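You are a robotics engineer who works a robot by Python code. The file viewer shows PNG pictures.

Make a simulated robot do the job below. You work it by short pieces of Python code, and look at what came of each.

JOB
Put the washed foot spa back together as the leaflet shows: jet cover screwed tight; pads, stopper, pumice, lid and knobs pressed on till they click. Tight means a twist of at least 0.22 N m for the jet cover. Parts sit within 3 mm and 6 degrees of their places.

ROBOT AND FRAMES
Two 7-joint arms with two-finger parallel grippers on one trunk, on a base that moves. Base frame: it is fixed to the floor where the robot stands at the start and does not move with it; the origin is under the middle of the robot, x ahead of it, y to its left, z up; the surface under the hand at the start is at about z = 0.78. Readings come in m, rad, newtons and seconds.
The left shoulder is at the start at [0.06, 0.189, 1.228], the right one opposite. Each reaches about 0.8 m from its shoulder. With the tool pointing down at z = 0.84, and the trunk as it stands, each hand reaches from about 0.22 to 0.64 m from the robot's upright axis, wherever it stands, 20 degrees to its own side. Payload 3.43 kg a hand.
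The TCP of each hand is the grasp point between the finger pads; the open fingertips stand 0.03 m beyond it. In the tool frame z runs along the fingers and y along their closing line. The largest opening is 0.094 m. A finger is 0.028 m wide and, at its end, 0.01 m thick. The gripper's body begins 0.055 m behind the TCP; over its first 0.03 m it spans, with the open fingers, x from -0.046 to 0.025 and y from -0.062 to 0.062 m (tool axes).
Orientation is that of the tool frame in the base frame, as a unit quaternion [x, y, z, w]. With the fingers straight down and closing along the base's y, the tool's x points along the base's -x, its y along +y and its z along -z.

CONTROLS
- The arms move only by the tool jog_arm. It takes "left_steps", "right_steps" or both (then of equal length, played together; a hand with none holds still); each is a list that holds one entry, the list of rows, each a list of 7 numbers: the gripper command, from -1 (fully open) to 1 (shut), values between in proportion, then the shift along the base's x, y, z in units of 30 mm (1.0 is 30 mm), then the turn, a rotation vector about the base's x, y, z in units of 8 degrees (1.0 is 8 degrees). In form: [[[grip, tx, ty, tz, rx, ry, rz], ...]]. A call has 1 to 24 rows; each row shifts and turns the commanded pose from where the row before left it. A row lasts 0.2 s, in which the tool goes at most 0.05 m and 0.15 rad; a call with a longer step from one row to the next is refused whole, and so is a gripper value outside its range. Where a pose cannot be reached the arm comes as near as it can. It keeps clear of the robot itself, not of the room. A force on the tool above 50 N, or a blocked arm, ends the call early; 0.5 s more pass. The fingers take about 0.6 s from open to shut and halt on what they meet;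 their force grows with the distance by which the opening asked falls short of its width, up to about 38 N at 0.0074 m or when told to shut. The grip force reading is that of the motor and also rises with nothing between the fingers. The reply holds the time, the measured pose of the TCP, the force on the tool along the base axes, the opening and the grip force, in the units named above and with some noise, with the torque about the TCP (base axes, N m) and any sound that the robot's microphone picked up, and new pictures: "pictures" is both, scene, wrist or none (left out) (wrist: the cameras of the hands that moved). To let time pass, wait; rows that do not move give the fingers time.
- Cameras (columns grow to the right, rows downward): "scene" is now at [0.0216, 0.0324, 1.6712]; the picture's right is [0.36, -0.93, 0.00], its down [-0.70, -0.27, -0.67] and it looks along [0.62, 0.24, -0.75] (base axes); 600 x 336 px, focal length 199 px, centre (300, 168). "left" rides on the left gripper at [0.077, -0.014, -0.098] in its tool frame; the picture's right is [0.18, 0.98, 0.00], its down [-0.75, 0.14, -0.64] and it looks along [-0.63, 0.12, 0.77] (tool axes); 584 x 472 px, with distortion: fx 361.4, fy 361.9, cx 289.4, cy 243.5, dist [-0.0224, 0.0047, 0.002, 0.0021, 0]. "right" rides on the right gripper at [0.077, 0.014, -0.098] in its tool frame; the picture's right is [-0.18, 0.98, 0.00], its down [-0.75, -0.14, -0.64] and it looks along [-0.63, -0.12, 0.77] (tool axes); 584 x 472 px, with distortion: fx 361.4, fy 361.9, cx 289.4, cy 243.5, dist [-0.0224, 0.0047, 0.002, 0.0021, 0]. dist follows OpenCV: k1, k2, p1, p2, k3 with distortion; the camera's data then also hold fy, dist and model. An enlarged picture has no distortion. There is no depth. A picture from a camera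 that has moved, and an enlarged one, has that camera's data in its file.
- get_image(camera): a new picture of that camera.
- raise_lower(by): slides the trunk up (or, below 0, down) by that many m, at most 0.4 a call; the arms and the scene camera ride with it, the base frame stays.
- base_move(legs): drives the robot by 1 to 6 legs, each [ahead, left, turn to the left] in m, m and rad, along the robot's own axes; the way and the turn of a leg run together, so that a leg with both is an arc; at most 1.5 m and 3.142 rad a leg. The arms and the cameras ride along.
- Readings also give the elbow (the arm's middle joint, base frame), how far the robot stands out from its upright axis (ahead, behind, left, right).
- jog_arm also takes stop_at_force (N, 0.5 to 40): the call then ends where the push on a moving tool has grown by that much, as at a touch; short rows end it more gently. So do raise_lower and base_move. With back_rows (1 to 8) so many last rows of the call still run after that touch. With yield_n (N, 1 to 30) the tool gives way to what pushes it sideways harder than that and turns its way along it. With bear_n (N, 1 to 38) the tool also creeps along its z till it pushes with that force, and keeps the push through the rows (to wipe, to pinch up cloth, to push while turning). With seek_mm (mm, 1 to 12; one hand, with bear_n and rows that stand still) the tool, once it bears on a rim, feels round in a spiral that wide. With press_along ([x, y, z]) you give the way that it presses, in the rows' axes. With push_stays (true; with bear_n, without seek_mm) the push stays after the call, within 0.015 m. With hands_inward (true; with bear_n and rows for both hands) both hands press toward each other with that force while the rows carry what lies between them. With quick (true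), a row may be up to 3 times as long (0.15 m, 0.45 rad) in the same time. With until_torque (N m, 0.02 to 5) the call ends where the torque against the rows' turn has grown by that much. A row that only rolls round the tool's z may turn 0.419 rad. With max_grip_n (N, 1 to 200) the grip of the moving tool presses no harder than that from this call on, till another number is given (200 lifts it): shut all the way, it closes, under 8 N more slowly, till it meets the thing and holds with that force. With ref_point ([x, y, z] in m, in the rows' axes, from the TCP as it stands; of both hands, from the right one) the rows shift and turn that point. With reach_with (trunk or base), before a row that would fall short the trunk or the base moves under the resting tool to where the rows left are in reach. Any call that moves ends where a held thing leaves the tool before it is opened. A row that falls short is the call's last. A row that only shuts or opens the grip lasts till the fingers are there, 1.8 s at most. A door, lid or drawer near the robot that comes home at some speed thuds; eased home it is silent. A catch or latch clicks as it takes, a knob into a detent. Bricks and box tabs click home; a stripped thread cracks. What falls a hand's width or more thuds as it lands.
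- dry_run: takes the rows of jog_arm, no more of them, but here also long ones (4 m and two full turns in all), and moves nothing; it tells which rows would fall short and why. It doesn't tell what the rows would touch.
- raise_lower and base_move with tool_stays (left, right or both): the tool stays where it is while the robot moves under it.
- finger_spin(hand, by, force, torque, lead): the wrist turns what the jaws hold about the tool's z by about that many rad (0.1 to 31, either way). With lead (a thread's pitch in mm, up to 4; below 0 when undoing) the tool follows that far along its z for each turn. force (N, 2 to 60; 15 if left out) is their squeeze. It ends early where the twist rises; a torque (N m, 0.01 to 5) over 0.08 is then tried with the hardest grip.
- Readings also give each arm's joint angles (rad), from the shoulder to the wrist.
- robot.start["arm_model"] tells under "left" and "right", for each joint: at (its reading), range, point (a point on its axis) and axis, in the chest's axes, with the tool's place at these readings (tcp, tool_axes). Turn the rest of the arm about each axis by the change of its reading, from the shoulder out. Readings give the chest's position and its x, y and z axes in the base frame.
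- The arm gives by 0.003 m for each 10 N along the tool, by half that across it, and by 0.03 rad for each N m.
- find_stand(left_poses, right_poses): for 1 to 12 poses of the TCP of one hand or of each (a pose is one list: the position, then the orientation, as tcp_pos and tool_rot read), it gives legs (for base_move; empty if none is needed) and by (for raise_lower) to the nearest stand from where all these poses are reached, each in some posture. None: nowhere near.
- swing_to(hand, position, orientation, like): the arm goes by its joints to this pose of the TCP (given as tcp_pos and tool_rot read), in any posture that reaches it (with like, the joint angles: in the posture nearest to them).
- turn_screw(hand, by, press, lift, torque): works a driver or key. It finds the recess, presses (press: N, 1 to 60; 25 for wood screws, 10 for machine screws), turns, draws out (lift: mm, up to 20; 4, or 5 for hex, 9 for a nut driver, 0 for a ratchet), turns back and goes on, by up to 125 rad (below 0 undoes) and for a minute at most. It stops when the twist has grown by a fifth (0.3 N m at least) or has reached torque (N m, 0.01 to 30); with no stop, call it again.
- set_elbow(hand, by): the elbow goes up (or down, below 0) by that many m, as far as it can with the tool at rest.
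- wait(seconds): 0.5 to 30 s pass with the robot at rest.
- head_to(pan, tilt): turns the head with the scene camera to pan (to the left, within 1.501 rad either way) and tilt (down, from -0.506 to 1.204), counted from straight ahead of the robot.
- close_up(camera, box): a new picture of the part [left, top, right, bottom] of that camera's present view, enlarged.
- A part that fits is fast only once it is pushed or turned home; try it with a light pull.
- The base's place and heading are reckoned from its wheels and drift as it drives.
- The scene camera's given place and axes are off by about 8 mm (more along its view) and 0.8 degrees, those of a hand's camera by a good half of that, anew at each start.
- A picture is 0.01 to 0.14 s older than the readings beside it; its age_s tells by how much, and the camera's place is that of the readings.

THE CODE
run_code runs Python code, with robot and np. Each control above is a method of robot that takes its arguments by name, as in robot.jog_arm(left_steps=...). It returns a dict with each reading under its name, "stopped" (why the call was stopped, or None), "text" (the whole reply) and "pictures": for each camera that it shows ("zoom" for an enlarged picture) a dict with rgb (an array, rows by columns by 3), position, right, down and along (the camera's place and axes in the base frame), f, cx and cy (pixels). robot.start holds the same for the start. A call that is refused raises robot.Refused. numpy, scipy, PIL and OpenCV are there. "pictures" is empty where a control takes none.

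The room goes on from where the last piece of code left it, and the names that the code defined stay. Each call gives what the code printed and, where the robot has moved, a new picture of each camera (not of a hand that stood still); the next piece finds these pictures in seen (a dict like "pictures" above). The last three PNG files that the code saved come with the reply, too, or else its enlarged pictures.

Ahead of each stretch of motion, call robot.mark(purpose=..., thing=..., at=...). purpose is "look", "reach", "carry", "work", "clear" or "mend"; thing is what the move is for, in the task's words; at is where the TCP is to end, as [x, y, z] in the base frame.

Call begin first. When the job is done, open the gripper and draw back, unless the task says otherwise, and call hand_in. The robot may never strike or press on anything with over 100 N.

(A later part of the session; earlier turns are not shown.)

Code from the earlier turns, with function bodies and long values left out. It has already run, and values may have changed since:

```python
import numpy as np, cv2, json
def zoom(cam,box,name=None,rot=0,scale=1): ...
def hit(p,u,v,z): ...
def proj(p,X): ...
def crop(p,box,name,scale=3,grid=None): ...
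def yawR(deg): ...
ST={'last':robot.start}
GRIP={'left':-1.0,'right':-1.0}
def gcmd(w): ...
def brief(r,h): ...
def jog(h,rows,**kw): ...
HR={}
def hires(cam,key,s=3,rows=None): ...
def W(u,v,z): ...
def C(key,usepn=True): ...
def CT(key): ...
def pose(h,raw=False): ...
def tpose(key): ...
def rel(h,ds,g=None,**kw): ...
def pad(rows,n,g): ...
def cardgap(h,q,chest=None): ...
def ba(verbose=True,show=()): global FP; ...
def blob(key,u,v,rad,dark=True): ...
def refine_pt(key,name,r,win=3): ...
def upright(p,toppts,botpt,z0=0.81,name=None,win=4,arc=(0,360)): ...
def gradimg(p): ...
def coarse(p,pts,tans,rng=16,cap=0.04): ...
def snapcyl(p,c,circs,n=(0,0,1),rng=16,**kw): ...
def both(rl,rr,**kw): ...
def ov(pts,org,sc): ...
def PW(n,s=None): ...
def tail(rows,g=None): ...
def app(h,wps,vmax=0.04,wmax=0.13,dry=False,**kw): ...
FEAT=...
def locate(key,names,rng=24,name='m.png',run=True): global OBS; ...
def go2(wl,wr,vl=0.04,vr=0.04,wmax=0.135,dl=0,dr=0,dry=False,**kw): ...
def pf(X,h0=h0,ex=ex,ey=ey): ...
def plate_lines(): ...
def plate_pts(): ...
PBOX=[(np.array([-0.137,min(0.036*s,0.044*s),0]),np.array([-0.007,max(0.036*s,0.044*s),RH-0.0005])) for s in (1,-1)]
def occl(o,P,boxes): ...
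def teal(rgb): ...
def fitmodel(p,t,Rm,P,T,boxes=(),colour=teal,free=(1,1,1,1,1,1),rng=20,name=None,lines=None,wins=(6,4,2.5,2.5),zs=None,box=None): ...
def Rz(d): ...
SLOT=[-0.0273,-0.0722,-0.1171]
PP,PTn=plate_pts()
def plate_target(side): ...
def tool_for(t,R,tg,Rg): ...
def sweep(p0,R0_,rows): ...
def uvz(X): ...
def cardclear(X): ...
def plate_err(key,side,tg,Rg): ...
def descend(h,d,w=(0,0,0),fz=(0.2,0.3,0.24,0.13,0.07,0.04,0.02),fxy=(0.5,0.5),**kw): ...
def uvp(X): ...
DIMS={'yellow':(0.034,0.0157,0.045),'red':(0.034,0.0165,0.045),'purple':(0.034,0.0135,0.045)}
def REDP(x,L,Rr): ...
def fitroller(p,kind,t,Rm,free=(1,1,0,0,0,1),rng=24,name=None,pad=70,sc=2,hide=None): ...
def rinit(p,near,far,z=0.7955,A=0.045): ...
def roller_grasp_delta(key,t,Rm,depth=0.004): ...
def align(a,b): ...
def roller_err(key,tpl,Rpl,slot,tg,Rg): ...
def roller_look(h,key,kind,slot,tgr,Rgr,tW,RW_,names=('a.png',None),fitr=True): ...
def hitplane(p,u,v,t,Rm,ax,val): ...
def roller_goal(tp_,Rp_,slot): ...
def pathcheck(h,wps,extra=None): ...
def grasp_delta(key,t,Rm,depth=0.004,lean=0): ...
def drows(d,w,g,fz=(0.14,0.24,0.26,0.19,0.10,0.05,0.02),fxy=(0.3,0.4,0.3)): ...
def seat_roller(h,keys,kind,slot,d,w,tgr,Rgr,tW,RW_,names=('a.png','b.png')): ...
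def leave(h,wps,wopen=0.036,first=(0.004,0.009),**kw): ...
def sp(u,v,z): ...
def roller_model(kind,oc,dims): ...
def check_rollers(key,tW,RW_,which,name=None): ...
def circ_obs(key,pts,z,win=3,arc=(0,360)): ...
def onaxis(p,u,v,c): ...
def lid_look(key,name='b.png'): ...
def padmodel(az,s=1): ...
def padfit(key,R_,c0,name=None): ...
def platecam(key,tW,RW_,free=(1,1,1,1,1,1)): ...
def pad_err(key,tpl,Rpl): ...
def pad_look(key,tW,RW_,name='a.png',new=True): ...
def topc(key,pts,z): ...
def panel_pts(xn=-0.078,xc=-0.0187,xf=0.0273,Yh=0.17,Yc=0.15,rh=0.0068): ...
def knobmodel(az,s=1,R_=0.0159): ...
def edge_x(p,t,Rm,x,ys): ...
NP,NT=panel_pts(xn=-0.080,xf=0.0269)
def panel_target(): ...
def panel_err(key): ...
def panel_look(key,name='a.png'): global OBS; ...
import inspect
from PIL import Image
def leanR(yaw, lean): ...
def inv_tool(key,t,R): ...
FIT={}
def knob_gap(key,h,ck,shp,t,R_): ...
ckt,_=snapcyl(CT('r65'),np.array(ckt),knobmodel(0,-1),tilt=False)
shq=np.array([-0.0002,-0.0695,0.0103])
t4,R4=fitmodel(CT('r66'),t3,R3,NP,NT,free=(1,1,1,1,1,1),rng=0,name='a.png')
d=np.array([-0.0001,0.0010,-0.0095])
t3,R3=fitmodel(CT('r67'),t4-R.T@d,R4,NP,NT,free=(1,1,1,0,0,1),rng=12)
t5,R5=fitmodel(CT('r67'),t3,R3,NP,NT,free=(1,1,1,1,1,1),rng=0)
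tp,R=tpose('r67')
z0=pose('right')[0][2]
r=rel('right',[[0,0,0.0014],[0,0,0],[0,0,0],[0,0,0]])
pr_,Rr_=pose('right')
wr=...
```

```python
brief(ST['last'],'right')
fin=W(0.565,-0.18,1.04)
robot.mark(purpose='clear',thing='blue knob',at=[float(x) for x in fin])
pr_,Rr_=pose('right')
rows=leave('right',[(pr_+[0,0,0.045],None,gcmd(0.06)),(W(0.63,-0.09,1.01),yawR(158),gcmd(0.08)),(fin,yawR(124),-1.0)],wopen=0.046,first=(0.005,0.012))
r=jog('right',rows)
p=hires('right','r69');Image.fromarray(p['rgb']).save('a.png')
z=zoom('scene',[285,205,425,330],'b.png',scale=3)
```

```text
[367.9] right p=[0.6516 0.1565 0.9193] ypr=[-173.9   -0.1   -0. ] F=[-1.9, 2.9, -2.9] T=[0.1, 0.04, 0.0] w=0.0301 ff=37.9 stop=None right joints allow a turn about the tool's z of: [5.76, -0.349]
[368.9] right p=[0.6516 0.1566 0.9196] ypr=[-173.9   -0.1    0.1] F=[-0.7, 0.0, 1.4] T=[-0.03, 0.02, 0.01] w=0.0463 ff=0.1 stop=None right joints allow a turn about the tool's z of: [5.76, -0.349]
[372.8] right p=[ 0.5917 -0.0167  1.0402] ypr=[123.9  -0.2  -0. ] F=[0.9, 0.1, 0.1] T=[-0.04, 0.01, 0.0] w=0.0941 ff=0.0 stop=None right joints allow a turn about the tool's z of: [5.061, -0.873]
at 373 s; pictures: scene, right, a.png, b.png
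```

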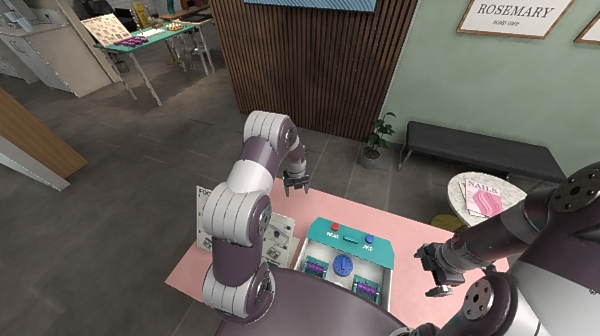

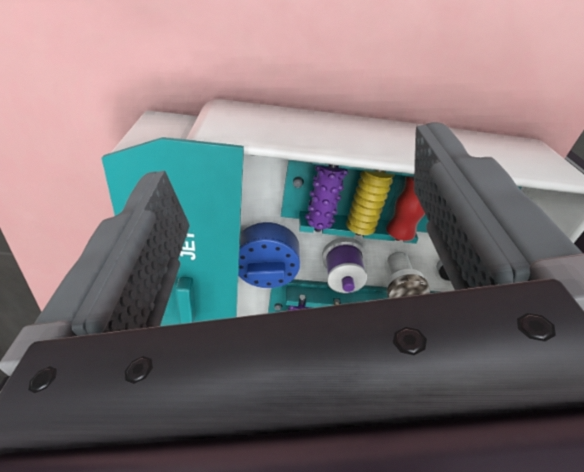

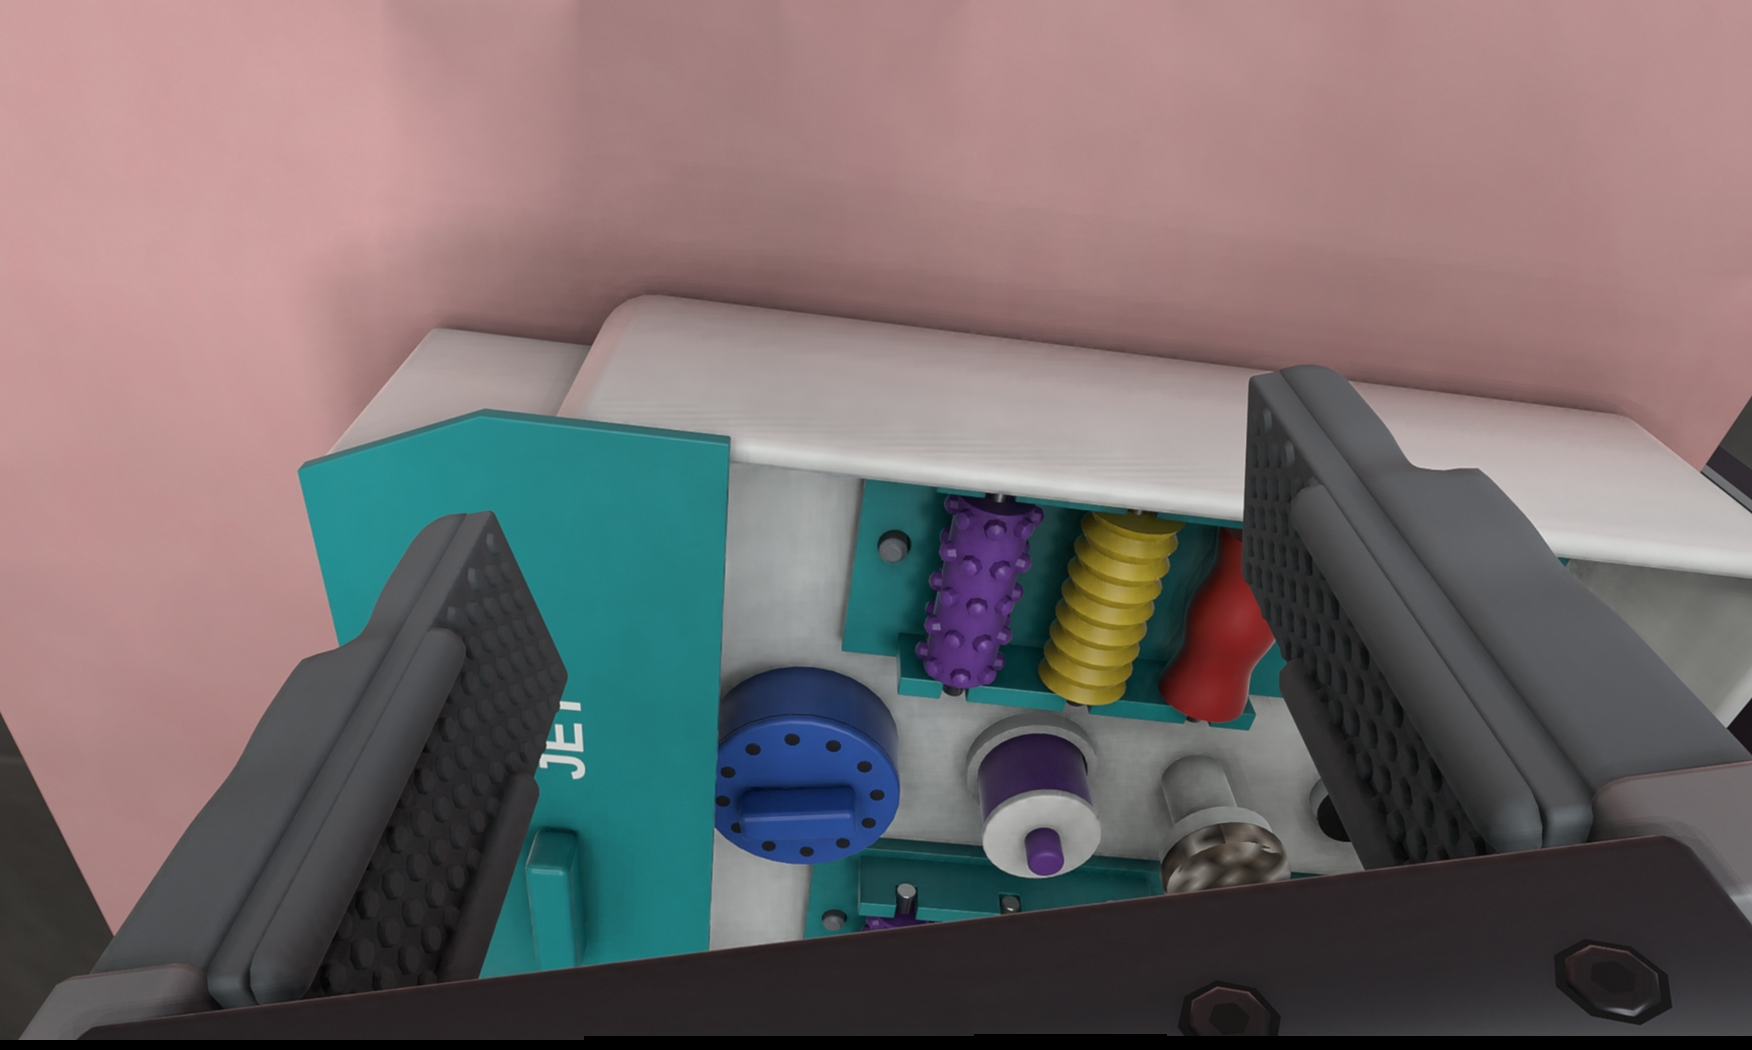

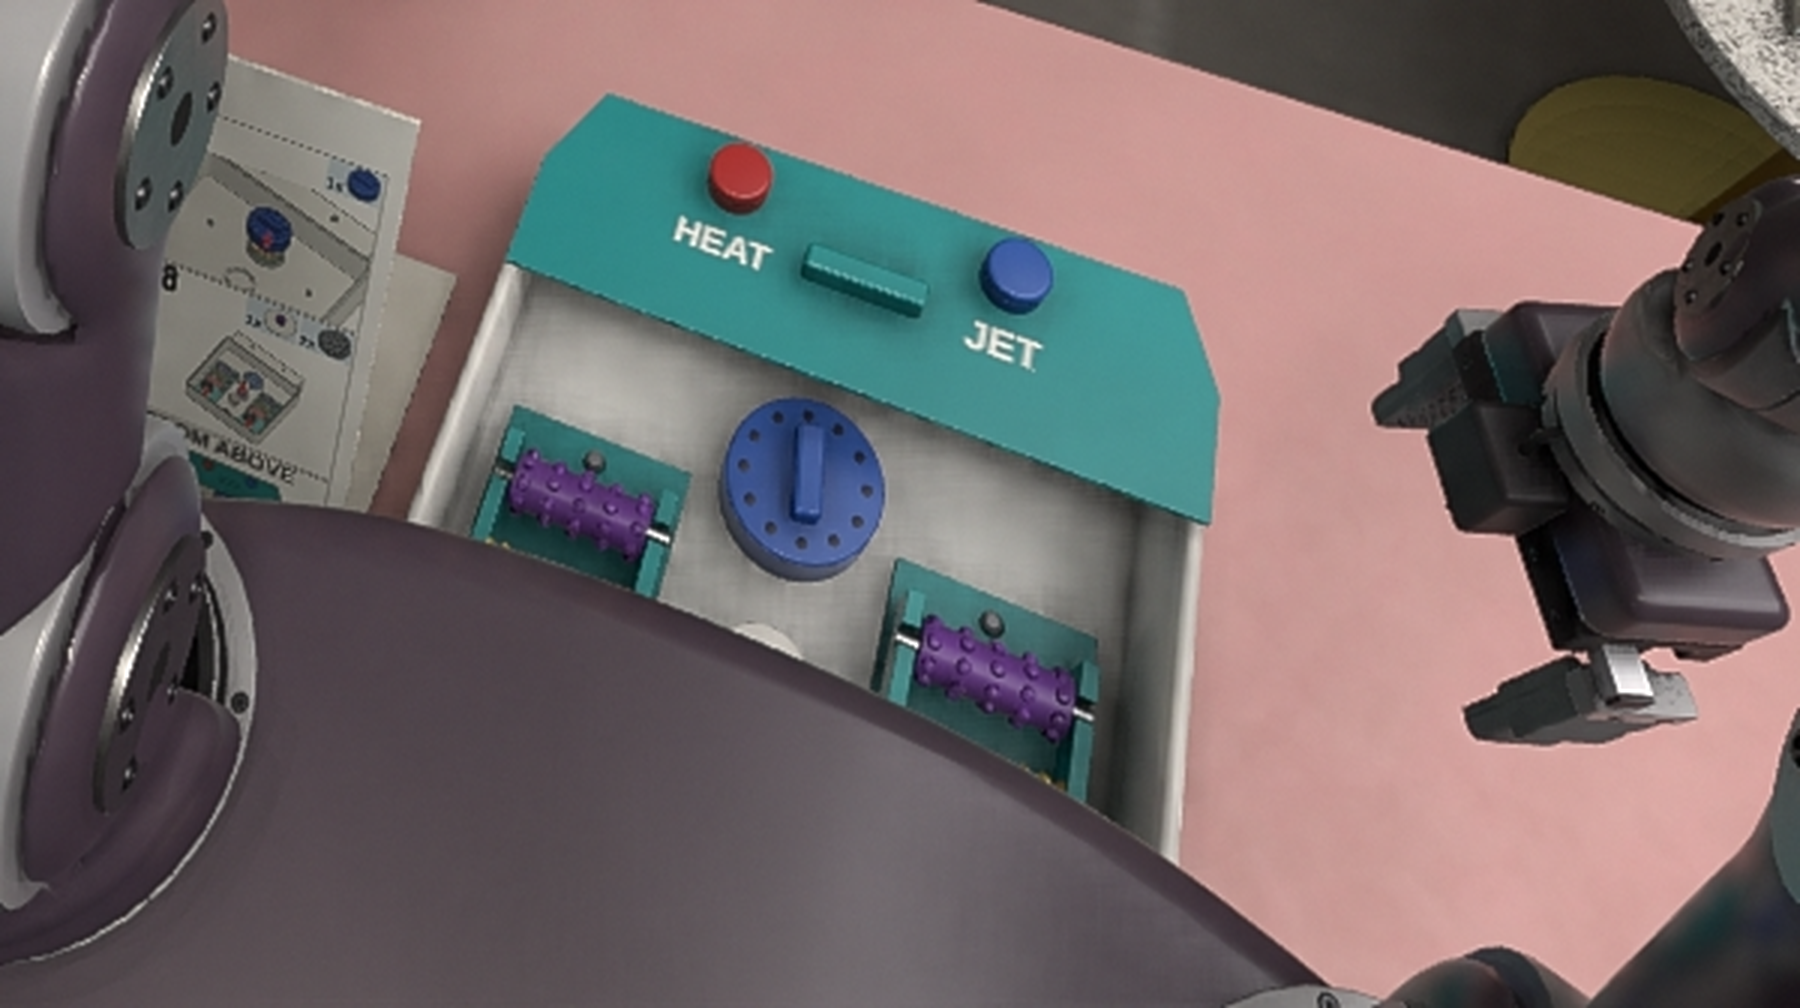

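```python
p=hires('scene','s38')
p=hires('left','l57');Image.fromarray(p['rgb']).save('b.png')
z=zoom('right',[270,140,470,320],'a.png',scale=2)
print(list(FEAT))
```

```text
['drain', 'btop', 'bring', 'pegFL', 'pegFR', 'pegNL', 'pegNR', 'k0', 'k1', 'k2', 'k3', 'k4', 'k5', 'k6', 'k7', 'k8', 'k9', 'k10', 'k11', 'shL', 'shR']
at 373 s; pictures: b.png, a.png
```

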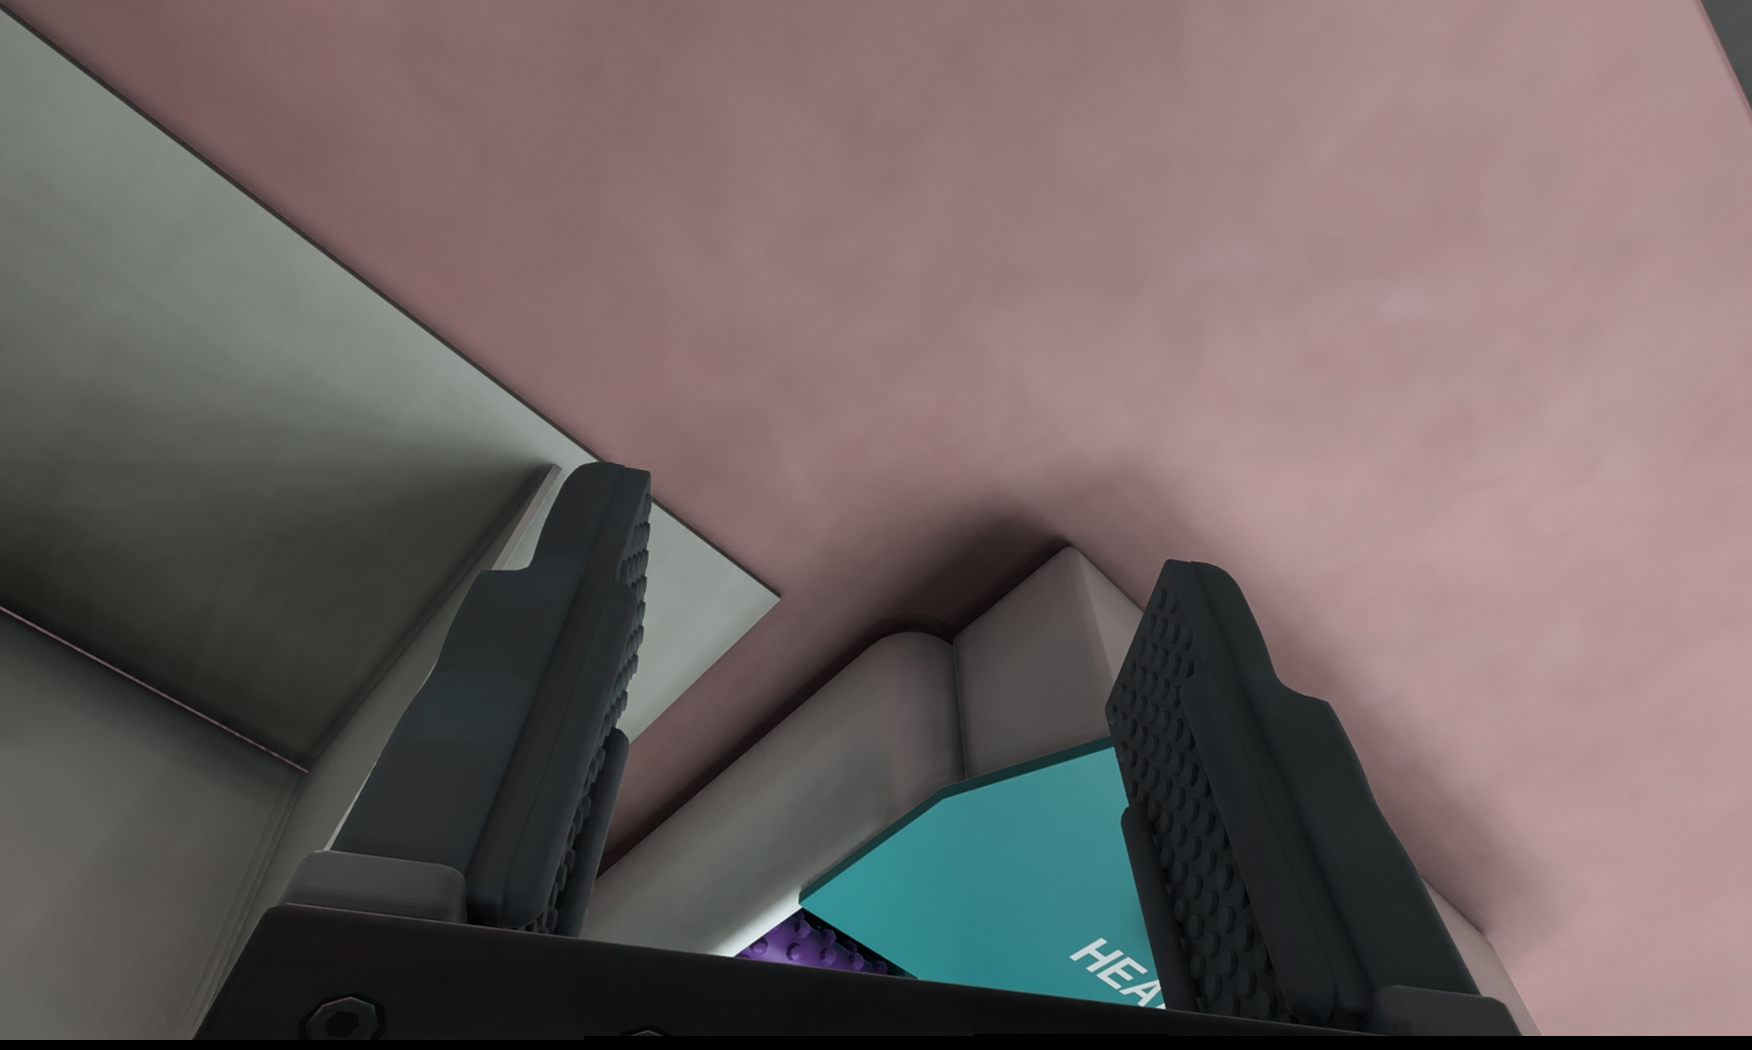

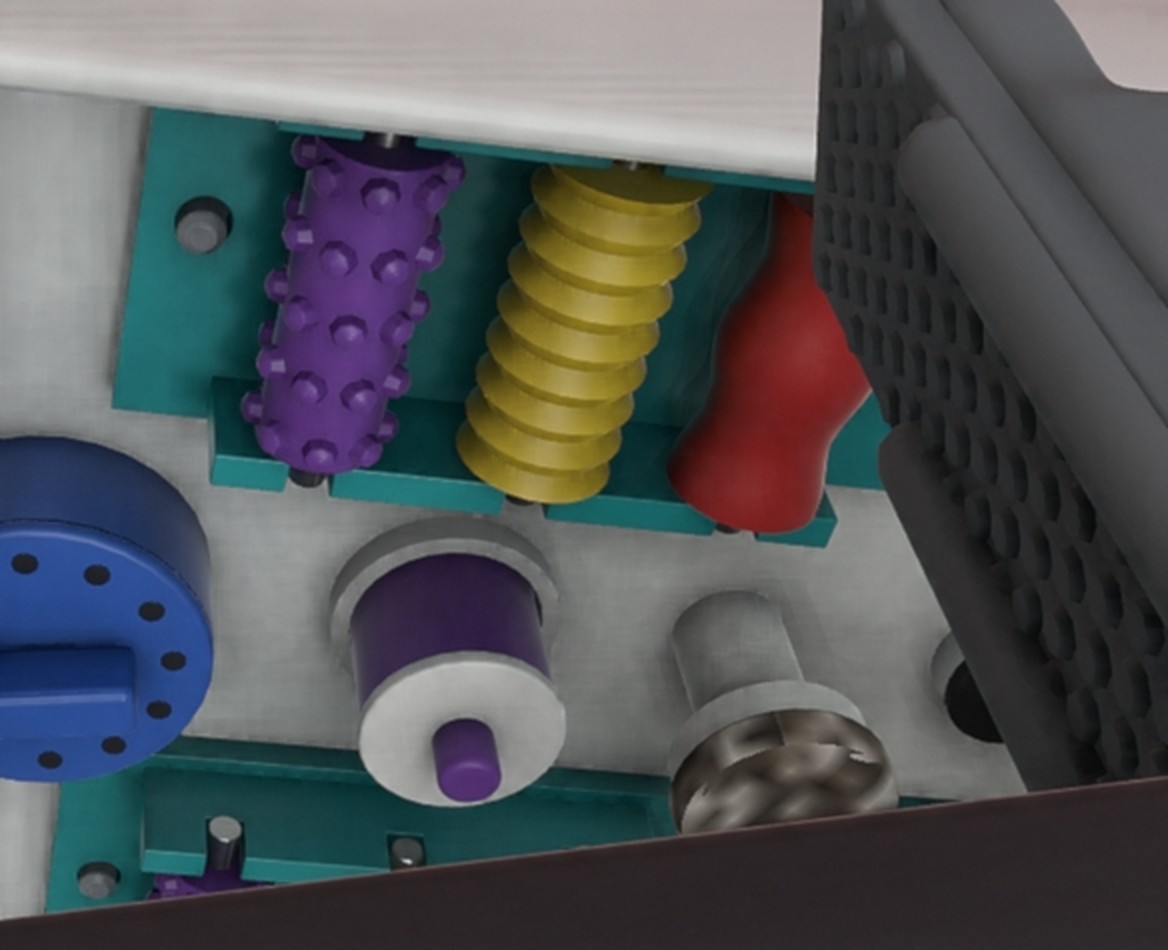

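```python
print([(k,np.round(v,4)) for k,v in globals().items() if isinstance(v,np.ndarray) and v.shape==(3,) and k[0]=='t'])
print(SLOT,PBOX)
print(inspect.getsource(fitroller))
for n in ('pegFL','pegNL','pegFR','pegNR'): print(n,uvp(PW(n)),FEAT[n])
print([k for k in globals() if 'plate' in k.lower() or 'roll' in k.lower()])
```

```text
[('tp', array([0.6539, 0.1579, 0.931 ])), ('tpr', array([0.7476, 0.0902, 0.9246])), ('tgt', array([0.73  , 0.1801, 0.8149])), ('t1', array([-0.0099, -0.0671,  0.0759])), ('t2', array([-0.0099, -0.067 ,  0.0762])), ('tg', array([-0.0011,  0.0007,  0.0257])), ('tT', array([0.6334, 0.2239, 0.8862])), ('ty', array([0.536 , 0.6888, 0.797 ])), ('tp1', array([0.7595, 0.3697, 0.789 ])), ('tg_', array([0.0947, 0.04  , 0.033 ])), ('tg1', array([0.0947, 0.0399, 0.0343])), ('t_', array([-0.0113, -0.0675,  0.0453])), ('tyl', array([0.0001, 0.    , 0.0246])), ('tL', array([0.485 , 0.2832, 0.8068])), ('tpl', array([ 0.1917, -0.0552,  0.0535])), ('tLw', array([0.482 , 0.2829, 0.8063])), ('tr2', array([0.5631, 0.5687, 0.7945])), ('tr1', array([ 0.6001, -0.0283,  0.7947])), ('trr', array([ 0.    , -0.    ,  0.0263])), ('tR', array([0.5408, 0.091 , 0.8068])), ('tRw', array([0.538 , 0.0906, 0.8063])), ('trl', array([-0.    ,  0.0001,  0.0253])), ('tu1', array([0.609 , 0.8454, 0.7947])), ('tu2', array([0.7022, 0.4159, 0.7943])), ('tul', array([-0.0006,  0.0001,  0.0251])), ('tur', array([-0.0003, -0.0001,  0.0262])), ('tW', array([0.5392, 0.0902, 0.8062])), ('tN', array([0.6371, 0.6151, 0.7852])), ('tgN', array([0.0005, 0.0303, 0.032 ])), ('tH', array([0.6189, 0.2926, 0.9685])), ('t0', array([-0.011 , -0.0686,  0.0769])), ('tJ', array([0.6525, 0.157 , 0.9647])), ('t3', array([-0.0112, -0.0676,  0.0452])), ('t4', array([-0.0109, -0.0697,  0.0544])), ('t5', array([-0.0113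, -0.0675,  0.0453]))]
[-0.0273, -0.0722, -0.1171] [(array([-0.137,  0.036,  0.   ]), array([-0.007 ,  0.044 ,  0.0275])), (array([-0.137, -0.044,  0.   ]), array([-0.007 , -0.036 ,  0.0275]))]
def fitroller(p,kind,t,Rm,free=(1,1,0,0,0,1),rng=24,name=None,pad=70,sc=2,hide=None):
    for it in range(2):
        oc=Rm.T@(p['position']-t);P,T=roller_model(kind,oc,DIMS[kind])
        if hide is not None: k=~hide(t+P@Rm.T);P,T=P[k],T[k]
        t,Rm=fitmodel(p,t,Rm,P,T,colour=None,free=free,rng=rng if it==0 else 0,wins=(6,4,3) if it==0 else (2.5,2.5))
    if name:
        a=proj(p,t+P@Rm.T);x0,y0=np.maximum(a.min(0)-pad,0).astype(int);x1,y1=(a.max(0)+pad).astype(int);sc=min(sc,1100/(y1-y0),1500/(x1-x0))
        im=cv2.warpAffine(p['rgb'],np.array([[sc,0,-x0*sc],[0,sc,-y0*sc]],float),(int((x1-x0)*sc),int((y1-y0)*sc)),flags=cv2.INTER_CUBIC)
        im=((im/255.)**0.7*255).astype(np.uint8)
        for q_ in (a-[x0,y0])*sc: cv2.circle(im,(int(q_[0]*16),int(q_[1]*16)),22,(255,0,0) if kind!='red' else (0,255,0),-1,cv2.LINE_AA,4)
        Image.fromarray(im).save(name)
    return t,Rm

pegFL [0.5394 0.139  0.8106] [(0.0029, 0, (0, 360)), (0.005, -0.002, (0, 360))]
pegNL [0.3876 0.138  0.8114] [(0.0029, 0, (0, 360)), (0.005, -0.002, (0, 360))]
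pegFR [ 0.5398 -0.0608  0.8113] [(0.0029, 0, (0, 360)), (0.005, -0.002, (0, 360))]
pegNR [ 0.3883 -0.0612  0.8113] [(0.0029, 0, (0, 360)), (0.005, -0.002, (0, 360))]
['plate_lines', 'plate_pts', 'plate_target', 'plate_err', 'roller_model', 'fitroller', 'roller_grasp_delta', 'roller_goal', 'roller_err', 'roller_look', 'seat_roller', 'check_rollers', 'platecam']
at 373 s; pictures: none, as the robot has not moved
```

```python
print(DIMS)
def platepose(a,b):
    A,B=PW(a),PW(b);t=A.copy();t[2]=0.8063
    return t,Rz(np.degrees(np.arctan2(*(A-B)[1::-1])))
tRp,RRp=platepose('pegFR','pegNR');tLp,RLp=platepose('pegFL','pegNL')
M=lambda R_: R_ if isinstance(R_,np.ndarray) else R_.as_matrix()
print([k for k in DIMS])
kinds=list(DIMS)
check_rollers('r69',tRp,M(RRp),[(0,'purple'),(1,'yellow'),(2,'red')] if 'purple' in DIMS else [])
tp,R=tpose('r69');p=CT('r69')
tpl,Rpl=fitmodel(p,R.T@(tLp-tp),R.T@M(RLp),PP,PTn,PBOX,free=(1,1,0,0,0,0),rng=12,name='b.png',box=[780,800,1350,980])
print('left plate world',uvp(tp+R@tpl),uvp(tLp))
q=dict(p);q['position']=Rpl.T@(p['position']-tpl)
for k in ('right','down','along'): q[k]=Rpl.T@p[k]
crop(HR['r69'],(800,830,1160,950),'a.png',scale=4)
for px in [(906.5,891.5),(1010,904.5)]: print(px,hit(q,*px,0.020))
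```

```text
{'yellow': (0.034, 0.016, 0.045), 'red': (0.034, 0.016, 0.045), 'purple': (0.034, 0.0125, 0.045)}
['yellow', 'red', 'purple']
model t [-0.1214 -0.0139  0.236 ] ypr [ -71.91   -0.06 -179.81] n 98 of 237 inl 0.90
model t [-0.0276  0.0007  0.02  ] ypr [-90.   0.   0.] n 92 of 101 inl 0.79
model t [-0.0277  0.0007  0.02  ] ypr [-90.   0.   0.] n 96 of 103 inl 0.81
   ==> r69 purple [-0.35  0.68  0.  ]
model t [-0.0731  0.0083  0.02  ] ypr [-90.   0.   0.] n 149 of 158 inl 0.89
model t [-0.0731  0.0082  0.02  ] ypr [-90.   0.   0.] n 158 of 162 inl 0.88
   ==> r69 yellow [-0.87  8.25 -0.  ]
model t [-0.119   0.0018  0.02  ] ypr [-90.   0.   0.] n 153 of 162 inl 0.73
model t [-0.119   0.0018  0.02  ] ypr [-90.   0.   0.] n 139 of 145 inl 0.83
   ==> r69 red [-1.86  1.82  0.  ]
model t [-0.3105 -0.0746  0.2337] ypr [-72.53   0.02 179.98] n 65 of 187 inl 0.77
left plate world [0.5405 0.1383 0.8063] [0.5394 0.139  0.8063]
(906.5, 891.5) [-0.0272 -0.0441  0.02  ]
(1010, 904.5) [-0.0728 -0.041   0.02  ]
at 373 s; pictures: b.png, a.png
```

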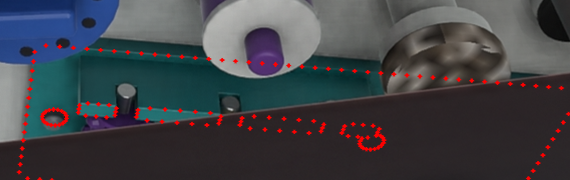

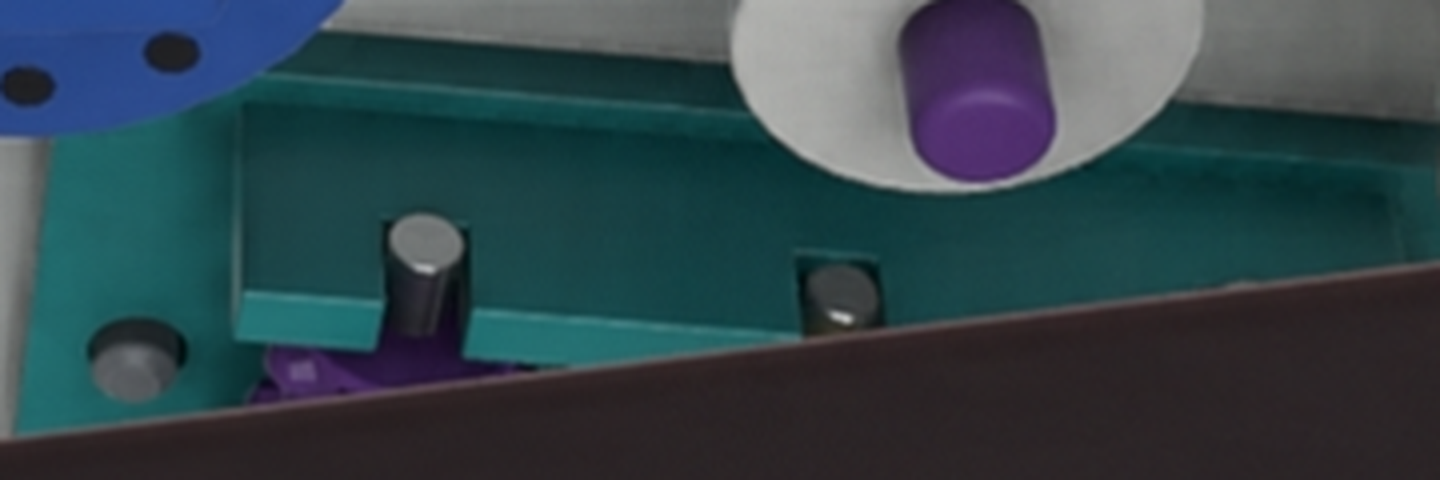

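```python
yc=tLp+M(RLp)@np.array([SLOT[1],0,0.020])
for k,p in HR.items():
    if p['cam']=='scene' or p['stand']<3: continue
    d=yc-p['position']
    if d@p['along']>0.05:
        uv=proj(C(k),yc)[0]
        if 0<uv[0]<1752 and 0<uv[1]<1000: print(k,p['stand'],np.round(uv),'%.3f'%np.linalg.norm(d))
crop(HR['l54'],(520,730,880,980),'a.png',scale=4)
```

```text
l21 3 [871. 486.] 0.173
l22 3 [859. 554.] 0.158
l23 3 [870. 616.] 0.148
l24 3 [860. 612.] 0.147
l33 3 [1135.  546.] 0.183
l34 3 [1161.  597.] 0.167
l35 3 [1185.  653.] 0.156
l39 4 [1176.  571.] 0.186
l40 4 [1199.  620.] 0.171
l41 4 [1229.  688.] 0.159
l42 4 [1122.  350.] 0.282
l43 5 [434. 723.] 0.364
l54 6 [686. 912.] 0.373
l55 6 [677. 963.] 0.359
r65 6 [ 627. 1000.] 0.412
r69 6 [992. 964.] 0.516
at 373 s; pictures: a.png
```

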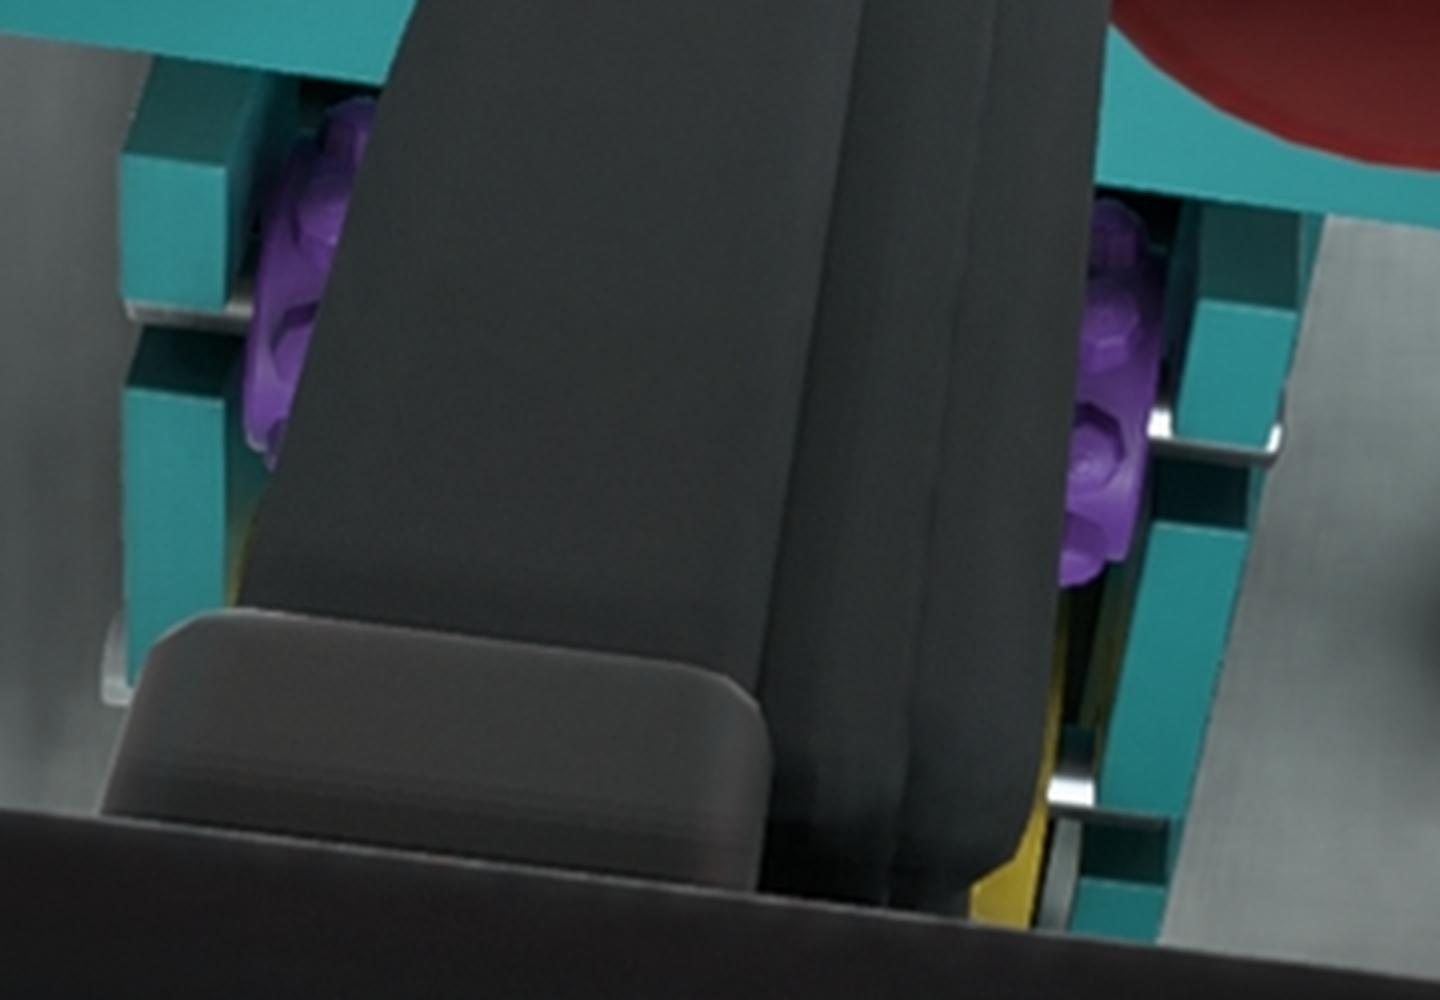

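```python
def platepose_s(a,b,s):
    A,B=PW(a,s),PW(b,s);t=A.copy();t[2]=0.8063
    return t,M(Rz(np.degrees(np.arctan2(*(A-B)[1::-1]))))
QQ={}
for k in ('l33','l39','l42','l43'):
    tw,Rw=platepose_s('pegFL','pegNL',HR[k]['stand'])
    tp,R=tpose(k);p=CT(k)
    try:
        tpl,Rpl=fitmodel(p,R.T@(tw-tp),R.T@Rw,PP,PTn,PBOX,free=(1,1,1,1,1,1),rng=24,name={'l39':'a.png','l42':'b.png','l43':'c.png'}.get(k))
    except Exception as e: print(k,e);continue
    q=dict(p);q['position']=Rpl.T@(p['position']-tpl)
    for kk in ('right','down','along'): q[kk]=Rpl.T@p[kk]
    QQ[k]=q;print(k,'cam in plate',q['position'],'pegs px',np.round(proj(q,np.array([[0,0,0.0048],[-0.1518,0,0.0048]]))))
```

```text
model t [-0.0011  0.1174  0.0783] ypr [ 89.9   -0.2  179.51] n 189 of 233 inl 0.71
l33 cam in plate [-0.1364  0.083   0.1804] pegs px [[1506.  575.]
 [ 694.  437.]]
model t [-0.0013 -0.0279  0.0787] ypr [-89.8   -0.45 179.72] n 146 of 209 inl 0.77
l39 cam in plate [-0.0104 -0.0854  0.1801] pegs px [[ 732.  441.]
 [1537.  586.]]
model t [-0.0007 -0.0168  0.1827] ypr [ -89.97   -0.18 -179.9 ] n 224 of 231 inl 0.79
l42 cam in plate [ 0.0009 -0.0834  0.2847] pegs px [[ 820.  264.]
 [1391.  375.]]
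model t [-0.1553 -0.1894  0.1828] ypr [-89.96   0.12 179.97] n 156 of 237 inl 0.90
l43 cam in plate [-0.17   -0.2387  0.285 ] pegs px [[212. 657.]
 [688. 725.]]
at 373 s; pictures: a.png, b.png, c.png
```

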